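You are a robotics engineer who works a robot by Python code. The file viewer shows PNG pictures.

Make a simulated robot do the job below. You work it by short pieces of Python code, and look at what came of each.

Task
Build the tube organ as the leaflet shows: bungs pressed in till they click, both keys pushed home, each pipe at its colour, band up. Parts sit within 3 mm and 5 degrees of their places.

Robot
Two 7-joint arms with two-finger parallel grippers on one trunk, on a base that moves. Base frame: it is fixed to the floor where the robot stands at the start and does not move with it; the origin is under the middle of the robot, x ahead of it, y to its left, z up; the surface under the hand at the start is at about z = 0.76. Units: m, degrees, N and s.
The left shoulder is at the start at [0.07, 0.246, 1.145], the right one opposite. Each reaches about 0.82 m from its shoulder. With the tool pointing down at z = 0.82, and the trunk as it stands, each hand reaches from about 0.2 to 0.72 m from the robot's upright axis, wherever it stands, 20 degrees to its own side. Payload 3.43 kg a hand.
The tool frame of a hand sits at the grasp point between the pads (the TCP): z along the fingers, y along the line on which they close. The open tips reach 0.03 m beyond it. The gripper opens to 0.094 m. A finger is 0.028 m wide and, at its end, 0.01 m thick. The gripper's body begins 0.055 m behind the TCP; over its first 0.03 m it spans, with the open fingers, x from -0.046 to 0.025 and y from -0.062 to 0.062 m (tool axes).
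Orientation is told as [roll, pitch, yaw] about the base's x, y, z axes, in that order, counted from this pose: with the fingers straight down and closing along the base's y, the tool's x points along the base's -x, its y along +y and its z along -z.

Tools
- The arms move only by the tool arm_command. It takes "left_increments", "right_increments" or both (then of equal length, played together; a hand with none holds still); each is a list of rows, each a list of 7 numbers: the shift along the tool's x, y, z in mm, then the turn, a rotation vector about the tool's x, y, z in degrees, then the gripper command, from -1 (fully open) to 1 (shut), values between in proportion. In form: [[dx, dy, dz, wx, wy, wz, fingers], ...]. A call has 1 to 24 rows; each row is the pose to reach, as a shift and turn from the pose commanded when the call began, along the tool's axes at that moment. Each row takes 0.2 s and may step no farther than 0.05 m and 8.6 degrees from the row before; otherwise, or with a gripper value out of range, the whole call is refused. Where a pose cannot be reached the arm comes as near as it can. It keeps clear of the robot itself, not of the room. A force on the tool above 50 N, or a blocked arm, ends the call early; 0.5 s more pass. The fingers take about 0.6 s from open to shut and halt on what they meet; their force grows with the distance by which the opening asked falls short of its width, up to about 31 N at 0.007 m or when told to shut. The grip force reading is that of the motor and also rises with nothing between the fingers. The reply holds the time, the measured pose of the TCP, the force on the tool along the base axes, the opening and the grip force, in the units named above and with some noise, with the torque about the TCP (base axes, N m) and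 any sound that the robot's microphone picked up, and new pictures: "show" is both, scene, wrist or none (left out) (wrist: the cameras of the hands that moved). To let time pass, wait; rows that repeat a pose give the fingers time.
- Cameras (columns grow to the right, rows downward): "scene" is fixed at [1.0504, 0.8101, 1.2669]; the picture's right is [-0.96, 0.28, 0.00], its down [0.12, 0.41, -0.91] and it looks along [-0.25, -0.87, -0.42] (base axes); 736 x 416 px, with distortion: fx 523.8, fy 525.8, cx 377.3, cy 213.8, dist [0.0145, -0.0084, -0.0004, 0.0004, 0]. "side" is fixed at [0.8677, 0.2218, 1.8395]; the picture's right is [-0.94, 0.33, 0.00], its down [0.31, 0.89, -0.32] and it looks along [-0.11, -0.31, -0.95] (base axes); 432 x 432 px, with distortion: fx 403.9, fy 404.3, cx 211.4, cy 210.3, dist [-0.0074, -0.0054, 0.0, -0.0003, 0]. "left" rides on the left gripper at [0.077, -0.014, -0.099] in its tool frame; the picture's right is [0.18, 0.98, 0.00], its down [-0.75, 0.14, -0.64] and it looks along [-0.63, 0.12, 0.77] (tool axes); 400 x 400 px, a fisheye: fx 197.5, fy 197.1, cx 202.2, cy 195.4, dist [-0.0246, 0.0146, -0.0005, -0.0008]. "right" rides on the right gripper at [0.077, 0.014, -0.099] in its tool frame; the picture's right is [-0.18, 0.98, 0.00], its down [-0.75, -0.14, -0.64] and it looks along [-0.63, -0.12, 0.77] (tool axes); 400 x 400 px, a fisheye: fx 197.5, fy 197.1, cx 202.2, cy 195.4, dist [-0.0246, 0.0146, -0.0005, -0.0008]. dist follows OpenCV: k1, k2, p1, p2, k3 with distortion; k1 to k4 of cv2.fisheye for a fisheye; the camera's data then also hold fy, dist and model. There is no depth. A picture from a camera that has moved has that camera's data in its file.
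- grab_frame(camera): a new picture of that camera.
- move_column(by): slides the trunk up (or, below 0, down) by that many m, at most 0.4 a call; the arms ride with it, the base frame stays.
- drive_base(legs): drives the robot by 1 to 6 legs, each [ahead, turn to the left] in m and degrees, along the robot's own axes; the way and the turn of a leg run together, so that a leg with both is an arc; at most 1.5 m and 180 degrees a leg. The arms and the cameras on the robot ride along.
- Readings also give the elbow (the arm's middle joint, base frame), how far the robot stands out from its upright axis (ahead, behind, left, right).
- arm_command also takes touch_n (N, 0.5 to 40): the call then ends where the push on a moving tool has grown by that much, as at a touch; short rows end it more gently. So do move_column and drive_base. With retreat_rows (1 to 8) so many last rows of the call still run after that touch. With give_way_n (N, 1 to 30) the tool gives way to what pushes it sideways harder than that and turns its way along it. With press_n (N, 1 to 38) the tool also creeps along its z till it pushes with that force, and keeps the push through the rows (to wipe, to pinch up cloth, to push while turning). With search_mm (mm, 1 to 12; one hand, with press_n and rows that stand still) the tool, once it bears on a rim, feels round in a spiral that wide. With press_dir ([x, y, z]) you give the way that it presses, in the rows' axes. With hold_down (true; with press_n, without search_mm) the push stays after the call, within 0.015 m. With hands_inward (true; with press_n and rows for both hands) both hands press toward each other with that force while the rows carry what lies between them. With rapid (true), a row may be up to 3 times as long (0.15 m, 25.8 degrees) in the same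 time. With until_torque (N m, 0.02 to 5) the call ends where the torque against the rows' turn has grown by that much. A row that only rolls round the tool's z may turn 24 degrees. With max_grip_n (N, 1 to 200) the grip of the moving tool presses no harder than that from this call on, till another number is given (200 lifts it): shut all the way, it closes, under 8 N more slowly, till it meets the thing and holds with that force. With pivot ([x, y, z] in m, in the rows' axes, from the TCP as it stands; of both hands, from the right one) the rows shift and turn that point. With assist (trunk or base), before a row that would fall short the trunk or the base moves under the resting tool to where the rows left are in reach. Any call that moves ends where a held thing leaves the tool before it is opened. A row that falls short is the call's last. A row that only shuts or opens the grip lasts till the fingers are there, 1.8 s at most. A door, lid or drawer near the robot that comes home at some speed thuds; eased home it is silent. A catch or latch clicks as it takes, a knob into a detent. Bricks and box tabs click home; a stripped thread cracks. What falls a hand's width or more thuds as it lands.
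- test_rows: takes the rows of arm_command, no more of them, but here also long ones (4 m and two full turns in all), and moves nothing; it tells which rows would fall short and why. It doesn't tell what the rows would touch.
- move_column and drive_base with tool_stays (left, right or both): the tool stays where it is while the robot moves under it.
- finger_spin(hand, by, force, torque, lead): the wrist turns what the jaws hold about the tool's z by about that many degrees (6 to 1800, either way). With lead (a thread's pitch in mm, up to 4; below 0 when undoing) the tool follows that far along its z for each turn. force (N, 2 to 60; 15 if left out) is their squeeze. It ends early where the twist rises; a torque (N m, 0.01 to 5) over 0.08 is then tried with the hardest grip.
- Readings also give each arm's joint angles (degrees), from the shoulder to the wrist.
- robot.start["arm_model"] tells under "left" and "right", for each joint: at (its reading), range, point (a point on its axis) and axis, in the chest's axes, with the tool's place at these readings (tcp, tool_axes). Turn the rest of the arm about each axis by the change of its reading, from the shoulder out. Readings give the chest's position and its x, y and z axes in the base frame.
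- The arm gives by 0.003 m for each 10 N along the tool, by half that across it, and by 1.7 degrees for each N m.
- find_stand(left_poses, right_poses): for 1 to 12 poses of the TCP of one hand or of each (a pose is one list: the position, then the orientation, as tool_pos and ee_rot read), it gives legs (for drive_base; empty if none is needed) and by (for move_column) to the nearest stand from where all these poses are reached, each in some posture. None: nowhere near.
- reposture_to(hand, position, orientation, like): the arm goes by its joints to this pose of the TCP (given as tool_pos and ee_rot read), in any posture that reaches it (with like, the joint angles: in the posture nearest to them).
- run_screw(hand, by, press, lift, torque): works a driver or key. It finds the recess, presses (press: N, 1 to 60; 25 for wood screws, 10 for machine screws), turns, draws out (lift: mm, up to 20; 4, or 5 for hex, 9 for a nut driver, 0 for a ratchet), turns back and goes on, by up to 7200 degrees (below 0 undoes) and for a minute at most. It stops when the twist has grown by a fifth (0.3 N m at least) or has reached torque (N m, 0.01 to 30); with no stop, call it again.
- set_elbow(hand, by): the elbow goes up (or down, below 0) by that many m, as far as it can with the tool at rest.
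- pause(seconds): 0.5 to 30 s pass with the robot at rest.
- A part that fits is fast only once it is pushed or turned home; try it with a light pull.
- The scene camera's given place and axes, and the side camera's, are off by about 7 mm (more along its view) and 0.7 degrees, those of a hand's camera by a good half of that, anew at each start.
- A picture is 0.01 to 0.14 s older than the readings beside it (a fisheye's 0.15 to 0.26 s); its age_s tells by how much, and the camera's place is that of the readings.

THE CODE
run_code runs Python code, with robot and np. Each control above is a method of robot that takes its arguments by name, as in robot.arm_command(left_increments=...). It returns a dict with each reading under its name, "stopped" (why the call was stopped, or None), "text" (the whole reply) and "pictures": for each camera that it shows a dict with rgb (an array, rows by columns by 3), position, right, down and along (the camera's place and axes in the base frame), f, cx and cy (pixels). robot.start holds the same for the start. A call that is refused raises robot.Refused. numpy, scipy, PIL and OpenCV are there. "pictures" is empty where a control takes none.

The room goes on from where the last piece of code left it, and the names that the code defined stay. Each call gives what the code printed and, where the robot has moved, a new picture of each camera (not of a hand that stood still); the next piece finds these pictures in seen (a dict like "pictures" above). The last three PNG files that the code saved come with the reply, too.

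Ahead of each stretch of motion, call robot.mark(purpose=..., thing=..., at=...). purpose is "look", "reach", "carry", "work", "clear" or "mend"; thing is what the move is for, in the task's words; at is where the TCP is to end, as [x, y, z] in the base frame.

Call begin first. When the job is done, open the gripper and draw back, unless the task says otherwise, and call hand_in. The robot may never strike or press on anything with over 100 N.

Request:
begin()

```text
The code runs in /workdir/runs/start0.
time_s: 0.0
left_tool_pos: [0.5862, 0.0282, 1.0625]
left_ee_rot: [0.0, 0.0, 0.1]
left_force: [0.0, 0.6, 0.6]
left_wrist_torque: [0.02, -0.01, -0.01]
left_opening: 0.0937
left_gripper_force: 0.0
left_joint angles: [132.5, -9.2, 27.9, 60.0, 10.8, -88.2, 55.8]
left_elbow: [0.2973, 0.1867, 1.3157]
right_tool_pos: [0.4033, -0.372, 1.0467]
right_ee_rot: [-0.1, 0.0, 0.0]
right_force: [0.2, 0.5, 0.4]
right_wrist_torque: [0.0, -0.03, 0.03]
right_opening: 0.0941
right_gripper_force: 0.0
right_joint angles: [167.9, -4.2, -24.1, 119.5, 27.4, -60.3, -13.7]
right_elbow: [0.1576, -0.2372, 1.4237]
trunk travel left (down, up): [-0.725, 0.115]
robot x, y, heading: [-0.0005, -0.0017, 0.0]
stands out: [0.646, 0.272, 0.309, 0.434]
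chest position: [0.0007, 0.0003, 1.1455]
chest axes: [[1.0, 0.0, -0.0001], [0.0, 1.0, 0.0001], [0.0001, -0.0001, 1.0]]
at 0 s; pictures: scene, right, left, side
```

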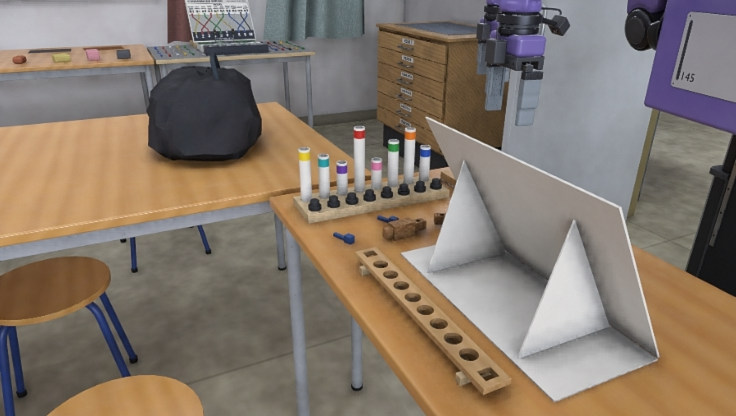

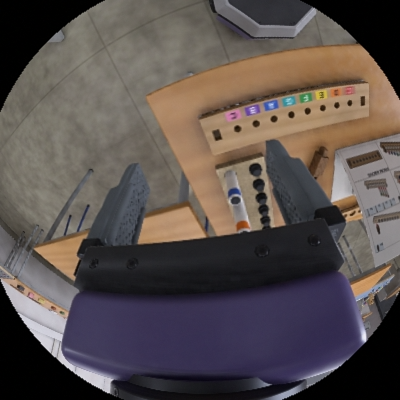

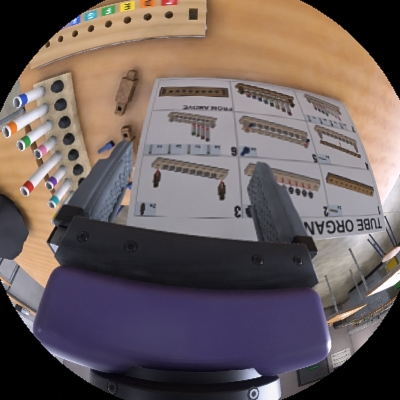

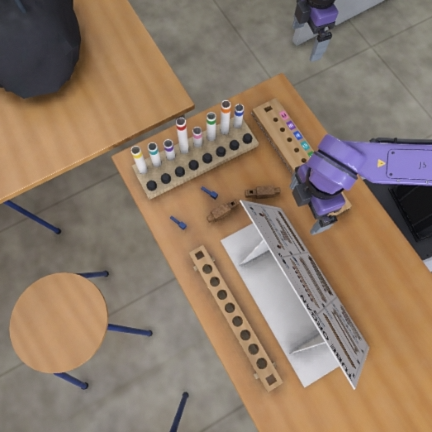

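```python
import cv2, os, json
from PIL import Image
print(robot.start.keys())
P=robot.start['pictures']
for k,v in P.items():
    print(k,{a:(b if a!='rgb' else b.shape) for a,b in v.items()})
print(robot.start['arm_model'])
def save(name,img,s=1):
    if s!=1: img=cv2.resize(img,None,fx=s,fy=s,interpolation=cv2.INTER_CUBIC)
    Image.fromarray(img).save(name)
save('a.png',np.rot90(P['left']['rgb'][60:250,120:400],2).copy(),5)
save('b.png',P['side']['rgb'],3)
save('c.png',P['scene']['rgb'][90:416,250:560],4)
print(os.getcwd(), os.listdir('.'))
```

```text
dict_keys(['stopped', 'text', 'time_s', 'left_tool_pos', 'left_ee_rot', 'left_force', 'left_wrist_torque', 'left_opening', 'left_gripper_force', 'left_joint angles', 'left_elbow', 'right_tool_pos', 'right_ee_rot', 'right_force', 'right_wrist_torque', 'right_opening', 'right_gripper_force', 'right_joint angles', 'right_elbow', 'trunk travel left (down, up)', 'robot x, y, heading', 'stands out', 'chest position', 'chest axes', 'pictures', 'arm_model'])
scene {'position': array([1.0504, 0.8101, 1.2669]), 'right': array([-0.9608,  0.2771,  0.    ]), 'down': array([ 0.1169,  0.4053, -0.9067]), 'along': array([-0.2513, -0.8712, -0.4218]), 'f': 523.8, 'cx': 377.3, 'cy': 213.8, 'fy': 525.8, 'dist': array([ 0.0145, -0.0084, -0.0004,  0.0004,  0.    ]), 'model': 'radial', 'age_s': 0.044, 'rgb': (416, 736, 3)}
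right {'position': array([ 0.3264, -0.3573,  1.1467]), 'right': array([1.829e-01, 9.831e-01, 8.000e-04]), 'down': array([ 0.7523, -0.1405,  0.6437]), 'along': array([ 0.6329, -0.1172, -0.7654]), 'f': 197.5, 'cx': 202.2, 'cy': 195.4, 'fy': 197.1, 'dist': array([-0.0246,  0.0146, -0.0005, -0.0008]), 'model': 'fisheye', 'age_s': 0.201, 'rgb': (400, 400, 3)}
left {'position': array([0.5084, 0.0133, 1.1618]), 'right': array([-0.1846,  0.9828,  0.002 ]), 'down': array([0.7544, 0.1404, 0.6412]), 'along': array([ 0.6298,  0.1198, -0.7674]), 'f': 197.5, 'cx': 202.2, 'cy': 195.4, 'fy': 197.1, 'dist': array([-0.0246,  0.0146, -0.0005, -0.0008]), 'model': 'fisheye', 'age_s': 0.234, 'rgb': (400, 400, 3)}
side {'position': array([0.8677, 0.2218, 1.8395]), 'right': array([-0.9447,  0.3278,  0.    ]), 'down': array([ 0.3102,  0.8939, -0.3236]), 'along': array([-0.1061, -0.3057, -0.9462]), 'f': 403.9, 'cx': 211.4, 'cy': 210.3, 'fy': 404.3, 'dist': array([-0.0074, -0.0054,  0.    , -0.0003,  0.    ]), 'model': 'radial', 'age_s': 0.045, 'rgb': (432, 432, 3)}
{'left': {'at': [132.5, -9.22, 27.91, 59.97, 10.8, -88.16, 55.79], 'range': [[-66.0, 170.0], [-23.0, 147.0], [-147.0, 147.0], [2.0, 144.0], [-164.0, 164.0], [-164.0, 164.0], [-172.0, 172.0]], 'point': [[0.0698, 0.1772, 0.0001], [0.0698, 0.2464, 0.0001], [0.133, 0.2325, 0.058], [0.2966, 0.1863, 0.1724], [0.3964, 0.1377, 0.1706], [0.5859, 0.0285, 0.1082], [0.5859, 0.0285, 0.0532]], 'axis': [[0.0, -1.0, 0.0001], [-0.6757, 0.0001, 0.7372], [-0.7277, 0.1601, -0.667], [0.4206, 0.8723, -0.2495], [-0.8333, 0.4802, 0.2741], [-0.7163, -0.4867, 0.5], [-0.0002, 0.0001, 1.0]], 'slides': [False, False, False, False, False, False, False], 'tcp': [0.586, 0.0285, -0.0818], 'tool_axes': [[-1.0, 0.0, -0.0002], [0.0, 1.0, -0.0001], [0.0002, -0.0001, -1.0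]]}, 'right': {'at': [167.88, -4.25, -24.08, 119.46, 27.39, -60.35, -13.69], 'range': [[-66.0, 170.0], [-23.0, 147.0], [-147.0, 147.0], [2.0, 144.0], [-164.0, 164.0], [-164.0, 164.0], [-172.0, 172.0]], 'point': [[0.0698, -0.1769, 0.0001], [0.0698, -0.2462, 0.0001], [0.088, -0.2397, 0.0848], [0.1571, -0.2368, 0.2776], [0.2484, -0.2826, 0.234], [0.403, -0.3715, 0.0928], [0.403, -0.3715, 0.0378]], 'axis': [[0.0, -1.0, 0.0001], [0.9777, 0.0, -0.2098], [0.2093, 0.0742, 0.975], [0.3847, 0.9105, -0.1518], [0.6798, -0.3907, -0.6207], [-0.2045, -0.8415, -0.5001], [0.0006, -0.0002, -1.0]], 'slides': [False, False, False, False, False, False, False], 'tcp': [0.4031, -0.3715, -0.0972], 'tool_axes': [[-1.0, -0.0001, -0.0006], [-0.0001, 1.0, -0.0002], [0.0006, -0.0002, -1.0]]}}
/workdir/runs/start0 ['now.json', '.link', '.new', 'a.png', '.mark', 'c.png', '.shown', 'printed.txt', 'pics', 'b.png']
at 0 s; pictures: a.png, b.png, c.png
```

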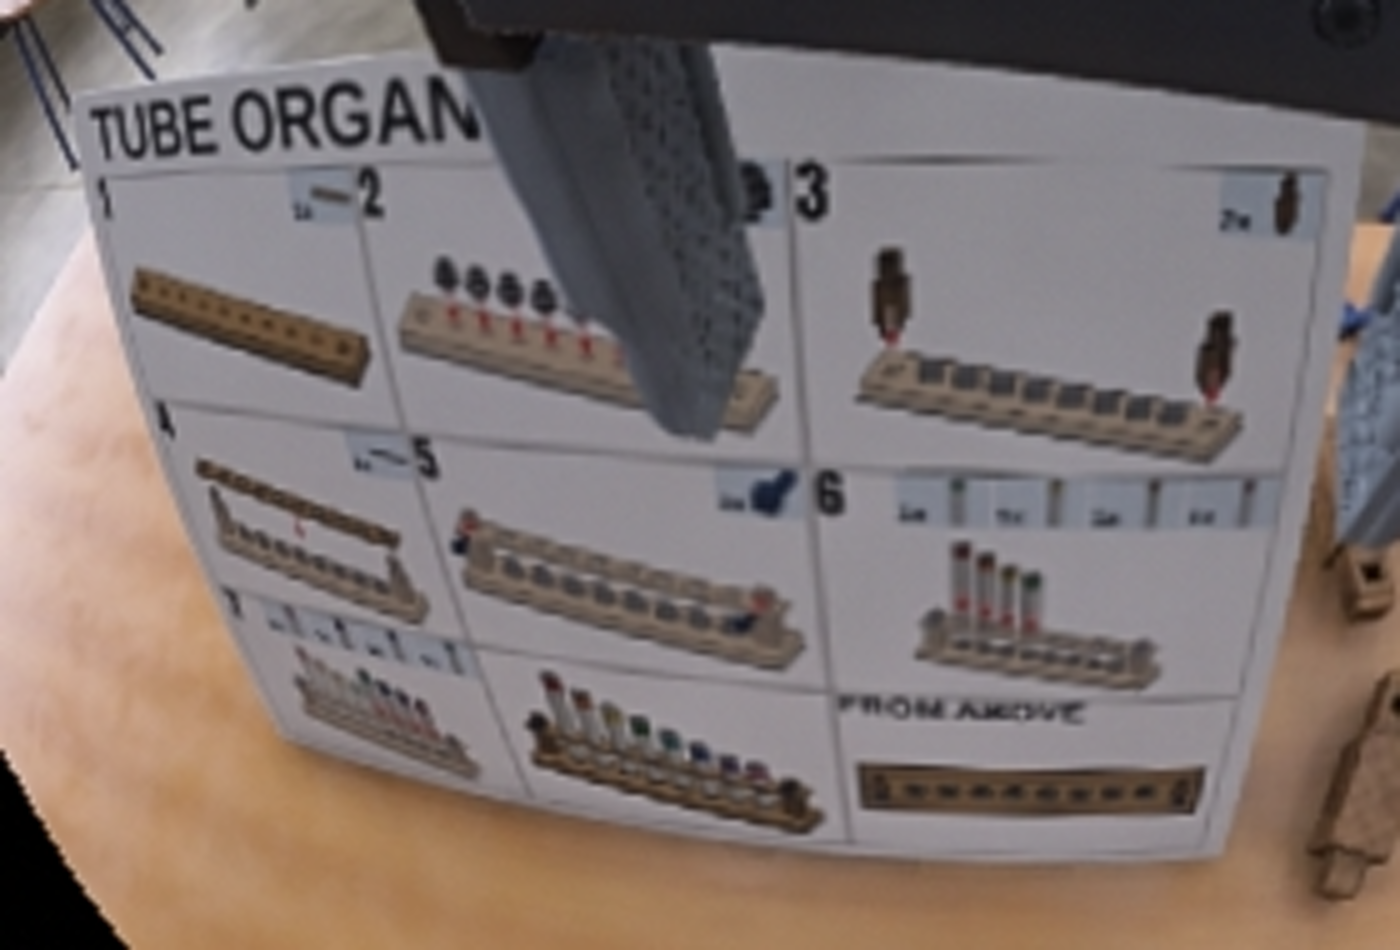

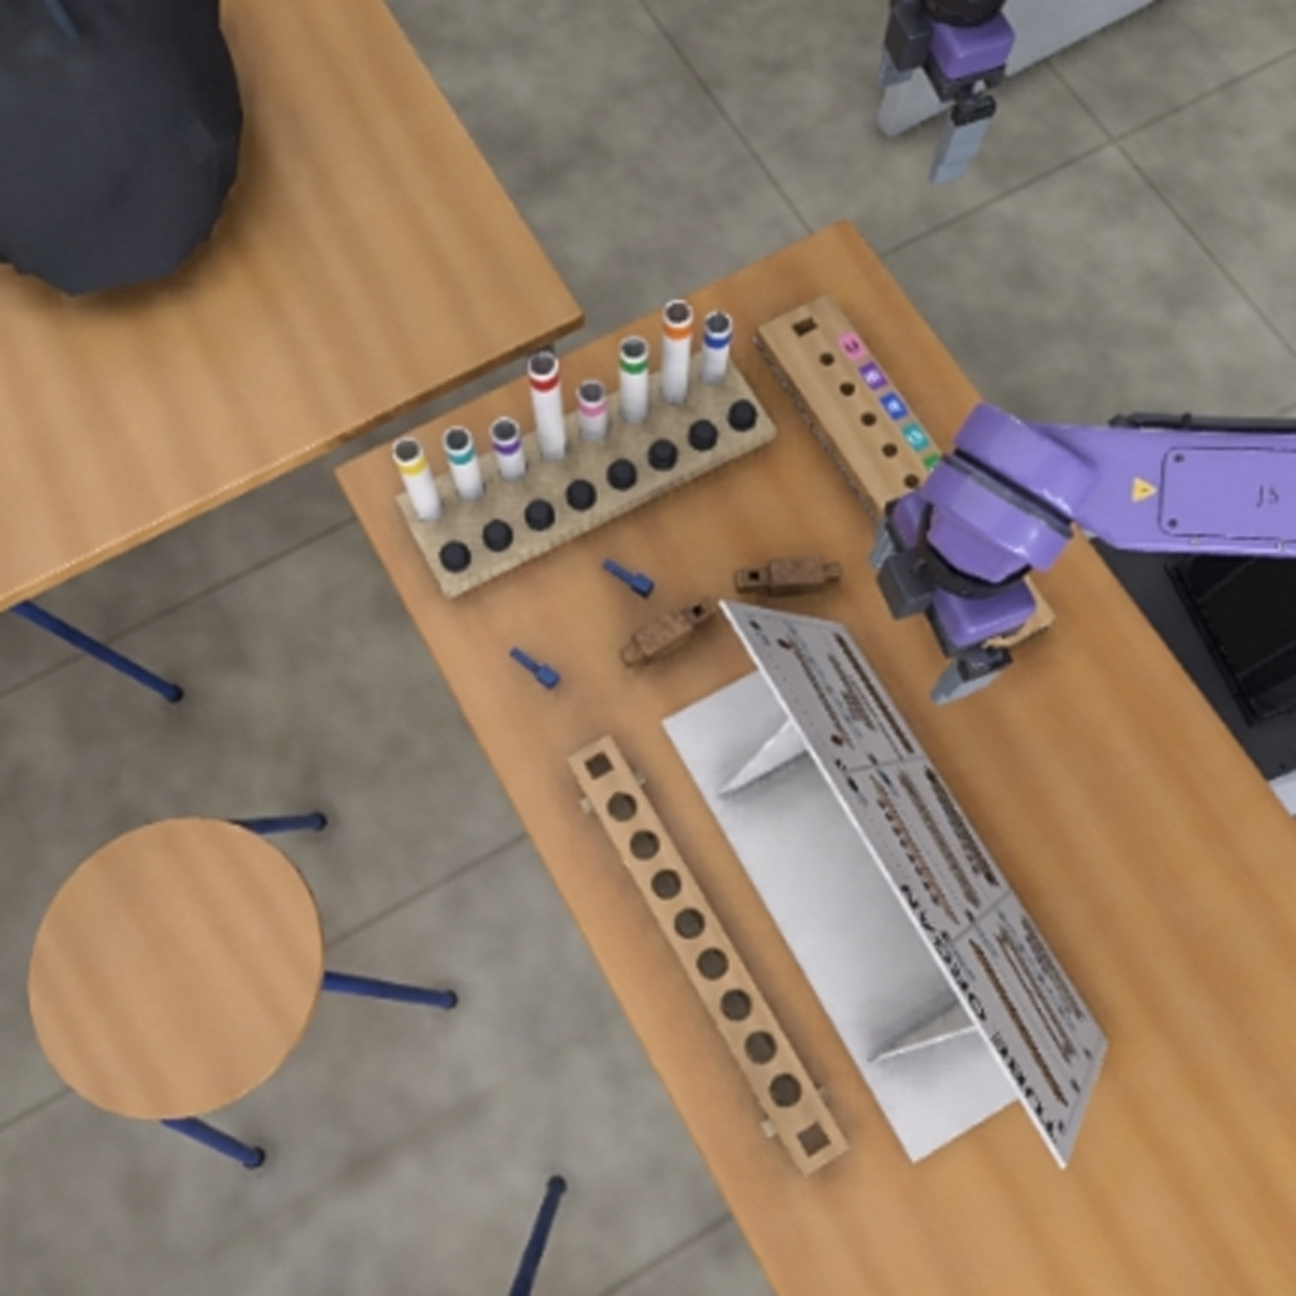

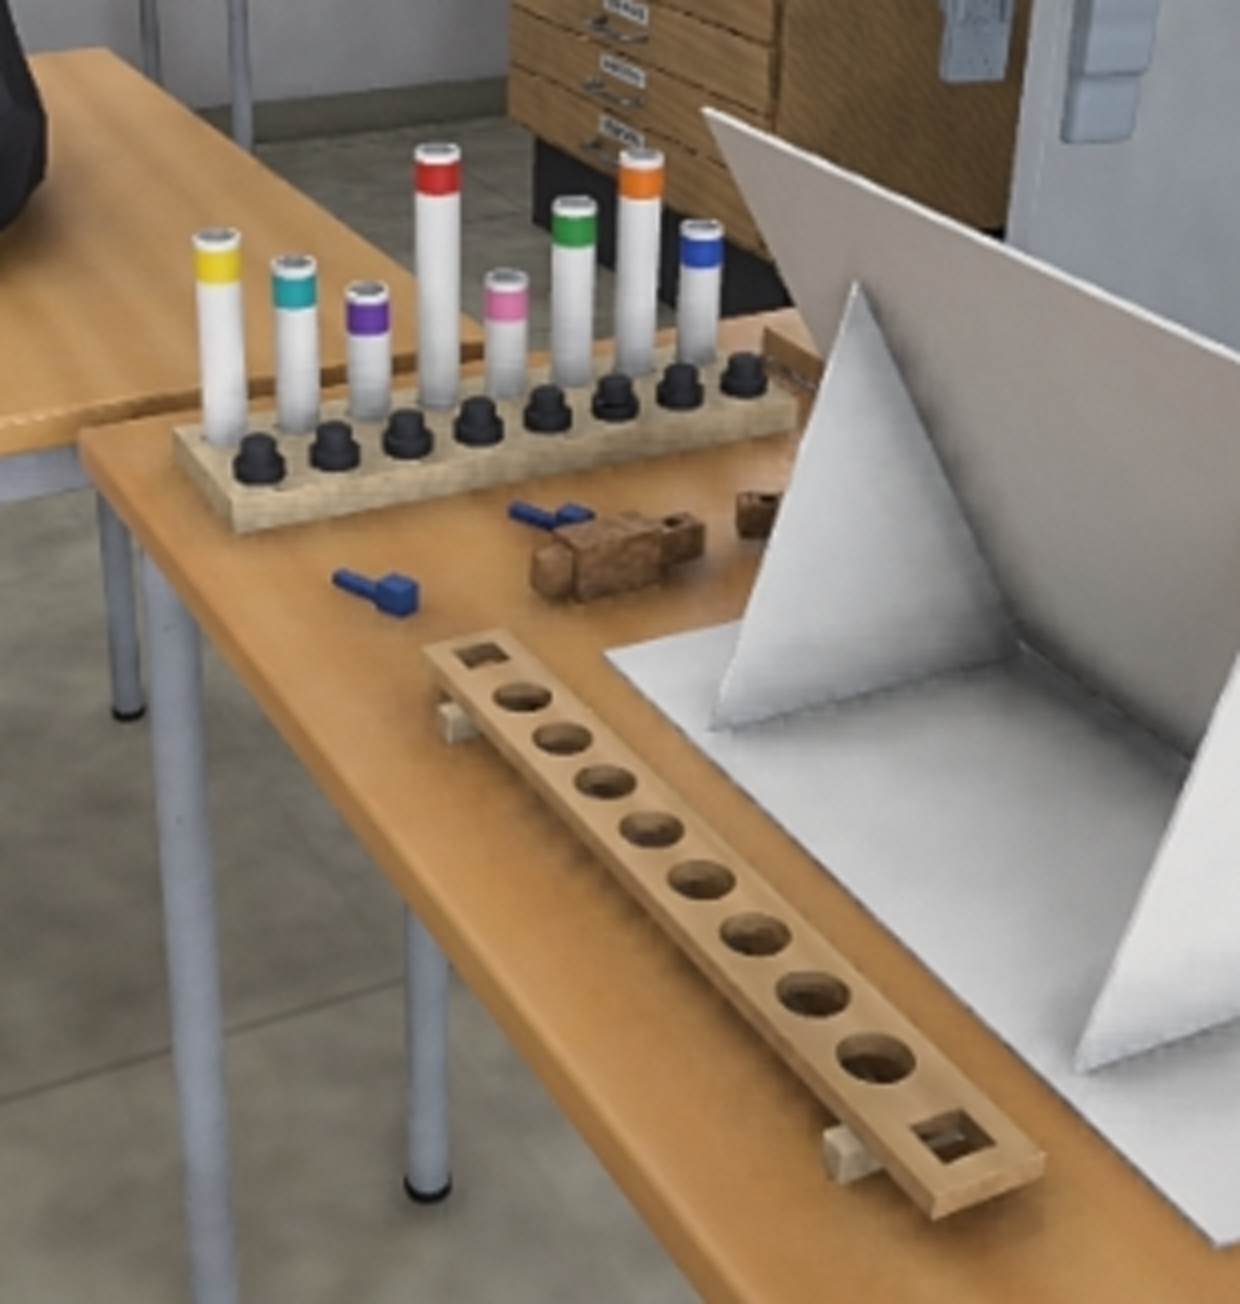

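```python
from scipy.spatial.transform import Rotation as Rot
from scipy.optimize import least_squares
np.set_printoptions(precision=4,suppress=True,linewidth=160)
def Rcam(c):
    R=np.array([c['right'],c['down'],c['along']],float)
    u,s,vt=np.linalg.svd(R); return u@vt
def proj(c,X):
    X=np.asarray(X,float); sh=X.shape[:-1]
    Y=(X.reshape(-1,3)-c['position'])@Rcam(c).T
    d=c['dist']
    if c['model']=='fisheye':
        r=np.hypot(Y[:,0],Y[:,1])+1e-12; th=np.arctan2(r,Y[:,2])
        td=th*(1+d[0]*th**2+d[1]*th**4+d[2]*th**6+d[3]*th**8)
        x=Y[:,0]/r*td; y=Y[:,1]/r*td
    else:
        a=Y[:,0]/Y[:,2]; b=Y[:,1]/Y[:,2]; r2=a*a+b*b
        k=1+d[0]*r2+d[1]*r2**2+d[4]*r2**3
        x=a*k+2*d[2]*a*b+d[3]*(r2+2*a*a); y=b*k+d[2]*(r2+2*b*b)+2*d[3]*a*b
    return np.stack([c['f']*x+c['cx'],c['fy']*y+c['cy']],-1).reshape(sh+(2,))
def ray(c,uv):
    uv=np.asarray(uv,float).reshape(-1,2); d=c['dist']
    x=(uv[:,0]-c['cx'])/c['f']; y=(uv[:,1]-c['cy'])/c['fy']
    if c['model']=='fisheye':
        td=np.hypot(x,y)+1e-12; th=td.copy()
        for i in range(30): th=td/(1+d[0]*th**2+d[1]*th**4+d[2]*th**6+d[3]*th**8)
        v=np.stack([x/td*np.sin(th),y/td*np.sin(th),np.cos(th)],-1)
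    else:
        a=x.copy();b=y.copy()
        for i in range(20):
            r2=a*a+b*b;k=1+d[0]*r2+d[1]*r2**2+d[4]*r2**3
            a,b=(x-(2*d[2]*a*b+d[3]*(r2+2*a*a)))/k,(y-(d[2]*(r2+2*b*b)+2*d[3]*a*b))/k
        v=np.stack([a,b,np.ones_like(a)],-1); v/=np.linalg.norm(v,axis=1,keepdims=True)
    return v@Rcam(c)
def onz(c,uv,z):
    v=ray(c,uv); t=(z-c['position'][2])/v[:,2]
    return np.squeeze(c['position']+v*t[:,None])
def tri(obs):
    A=np.zeros((3,3));b=np.zeros(3)
    for c,uv in obs:
        v=ray(c,uv)[0]; M=np.eye(3)-np.outer(v,v); A+=M; b+=M@c['position']
    X=np.linalg.solve(A,b)
    return X,[np.round(proj(c,X)-np.array(uv),1) for c,uv in obs]
def grab(cam,n=4):
    L=[]
    for i in range(n):
        r=robot.grab_frame(camera=cam)
        L.append(r['pictures'][cam])
    c=dict(L[-1]); c['rgb']=np.clip(np.mean([l['rgb'].astype(float) for l in L],0)+.5,0,255).astype(np.uint8)
    for k in ['position','right','down','along']: c[k]=np.mean([l[k] for l in L],0)
    c['reply']={k:v for k,v in r.items() if k!='pictures'}
    return c
def crop(c,x0,y0,x1,y1,s,name=None,pts=None,gam=1.0,step=10):
    img=c['rgb'] if isinstance(c,dict) else c
    W=int((x1-x0)*s);H=int((y1-y0)*s)
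    M=np.array([[1/s,0,x0],[0,1/s,y0]],float)
    o=cv2.warpAffine(img,M,(W,H),flags=cv2.INTER_CUBIC|cv2.WARP_INVERSE_MAP)
    if gam!=1: o=(255*(o/255.)**gam).astype(np.uint8)
    o=o.copy()
    for x in range(int(np.ceil(x0/step)*step),int(x1),step):
        u=int((x-x0)*s); cv2.line(o,(u,0),(u,7),(255,255,0),1); cv2.putText(o,str(x),(u-10,20),0,.4,(255,255,0),1)
    for y in range(int(np.ceil(y0/step)*step),int(y1),step):
        u=int((y-y0)*s); cv2.line(o,(0,u),(7,u),(255,255,0),1); cv2.putText(o,str(y),(9,u+4),0,.4,(255,255,0),1)
    if pts is not None:
        for p in np.asarray(pts).reshape(-1,2):
            cv2.circle(o,(int(round((p[0]-x0)*s)),int(round((p[1]-y0)*s))),2,(0,255,0),-1)
    if name: Image.fromarray(o).save(name)
    return o
def rect(c,O,U,V,u0,u1,v0,v1,res,gam=1.0):
    # picture of the plane O+u*U+v*V; columns u, rows v
    us=np.arange(u0,u1,res);vs=np.arange(v0,v1,res)
    X=np.asarray(O)+us[None,:,None]*np.asarray(U)+vs[:,None,None]*np.asarray(V)
    m=proj(c,X).astype(np.float32)
    o=cv2.remap(c['rgb'],m[...,0],m[...,1],cv2.INTER_CUBIC)
    if gam!=1: o=(255*(o/255.)**gam).astype(np.uint8)
    return o
C0={k:grab(k,8) for k in ['scene','side','left','right']}
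print(C0['left']['reply'])
crop(C0['right'],180,60,400,260,6,'a.png')
crop(C0['left'],0,0,220,220,6,'b.png')
crop(C0['side'],120,90,360,270,6,'c.png')
```

```text
{'stopped': None, 'text': 'taken', 'taken': ''}
at 0 s; pictures: a.png, b.png, c.png
```

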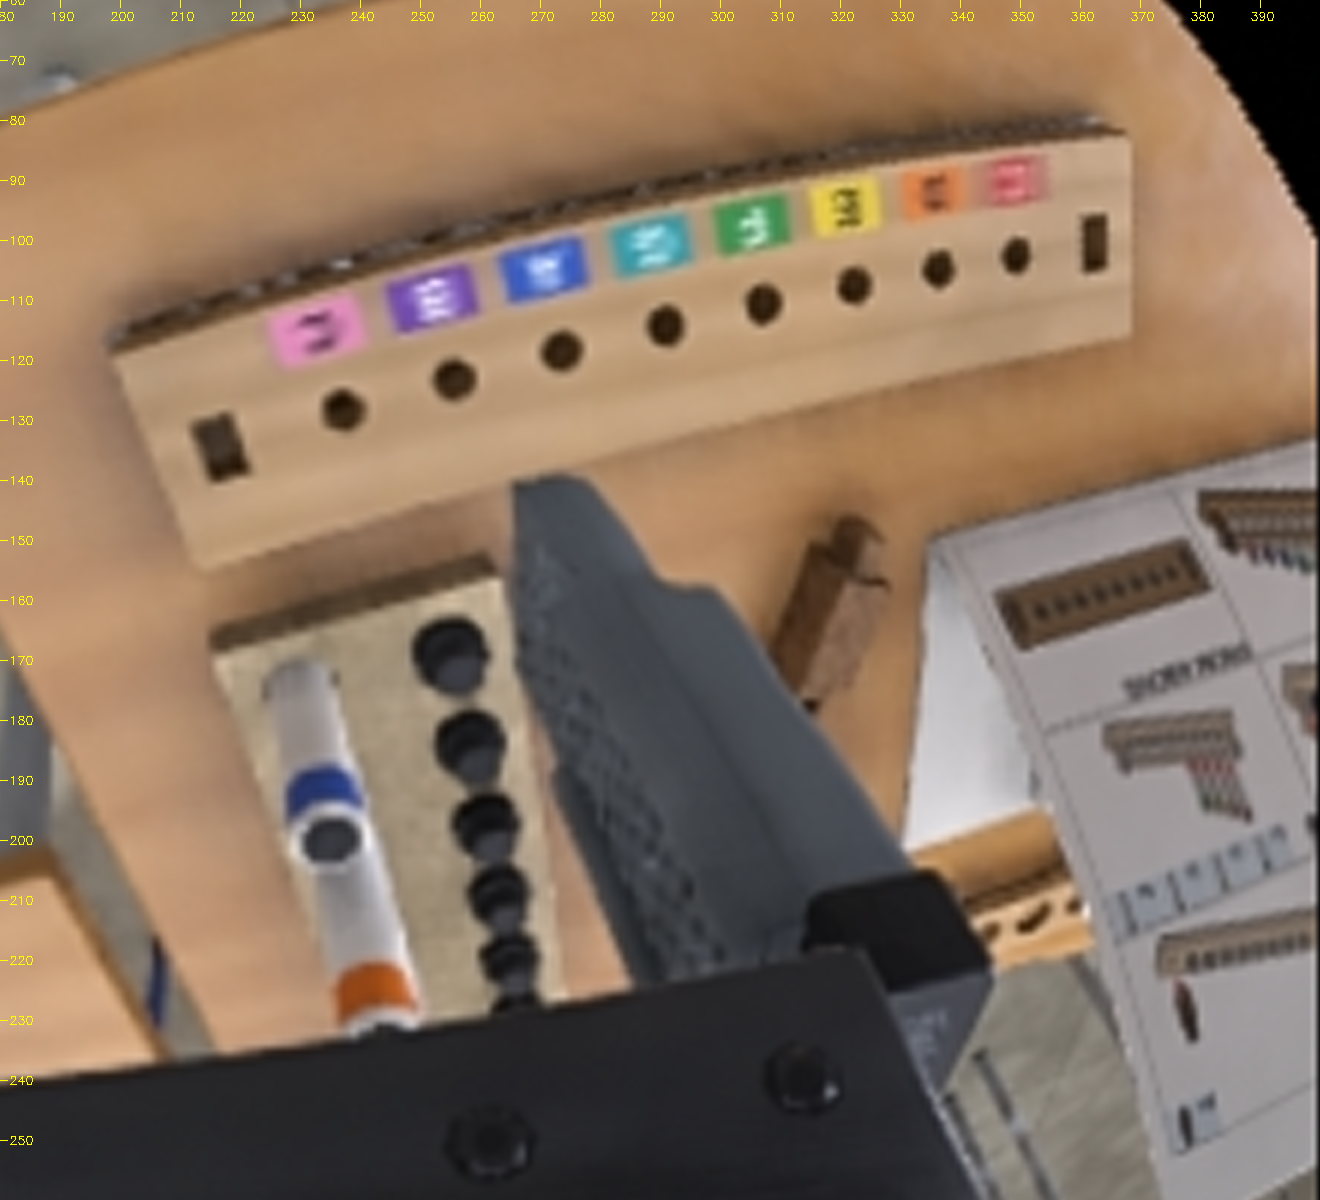

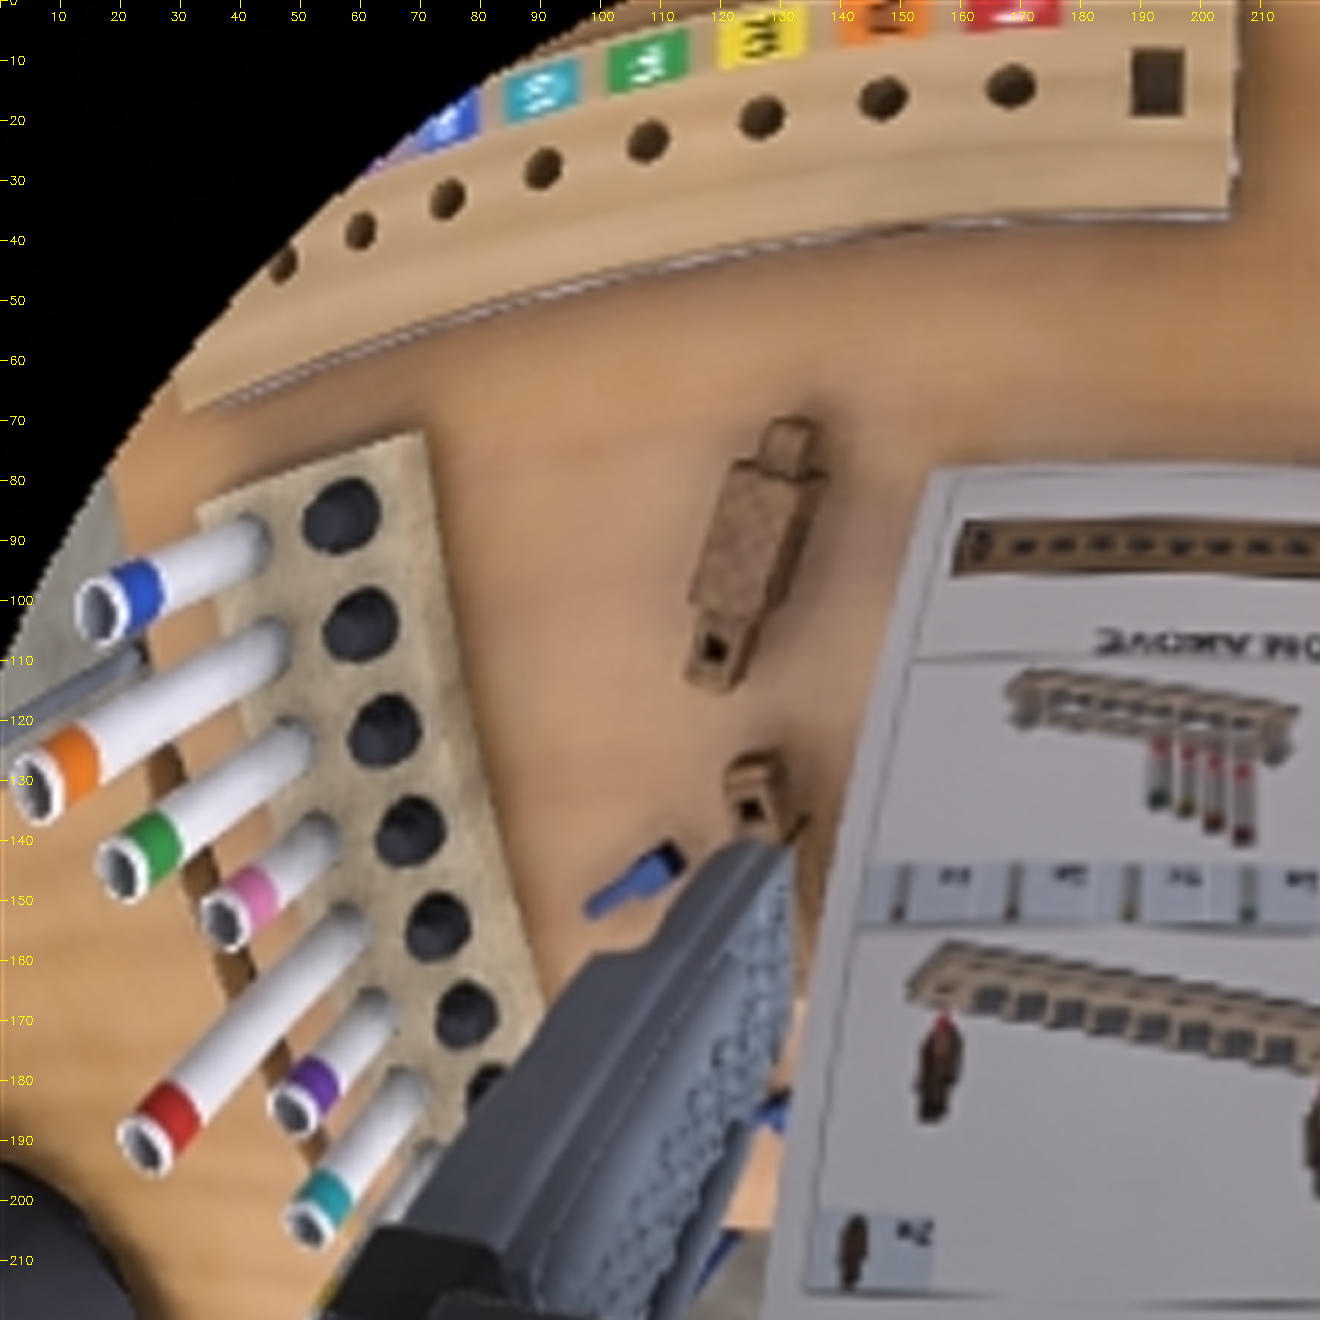

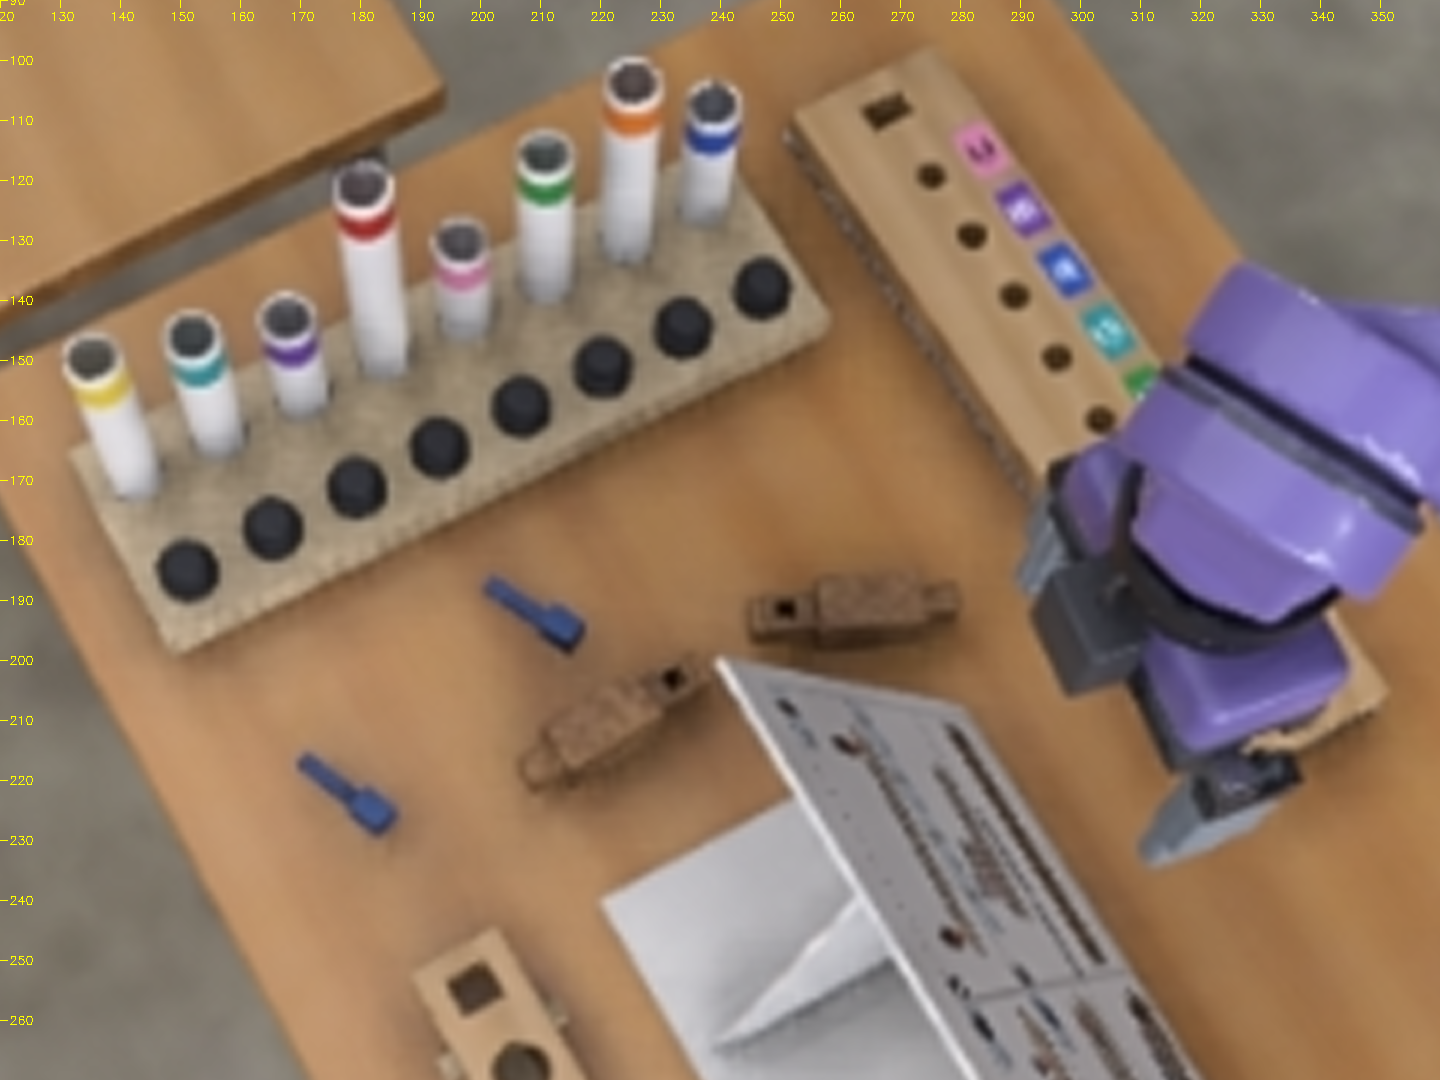

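```python
crop(C0['scene'],285,115,465,255,8,'a.png',gam=0.8)
crop(C0['scene'],345,235,525,405,7,'b.png',gam=0.9)
crop(C0['side'],180,230,380,400,7,'c.png',gam=0.9)
```

```text
at 0 s; pictures: a.png, b.png, c.png
```

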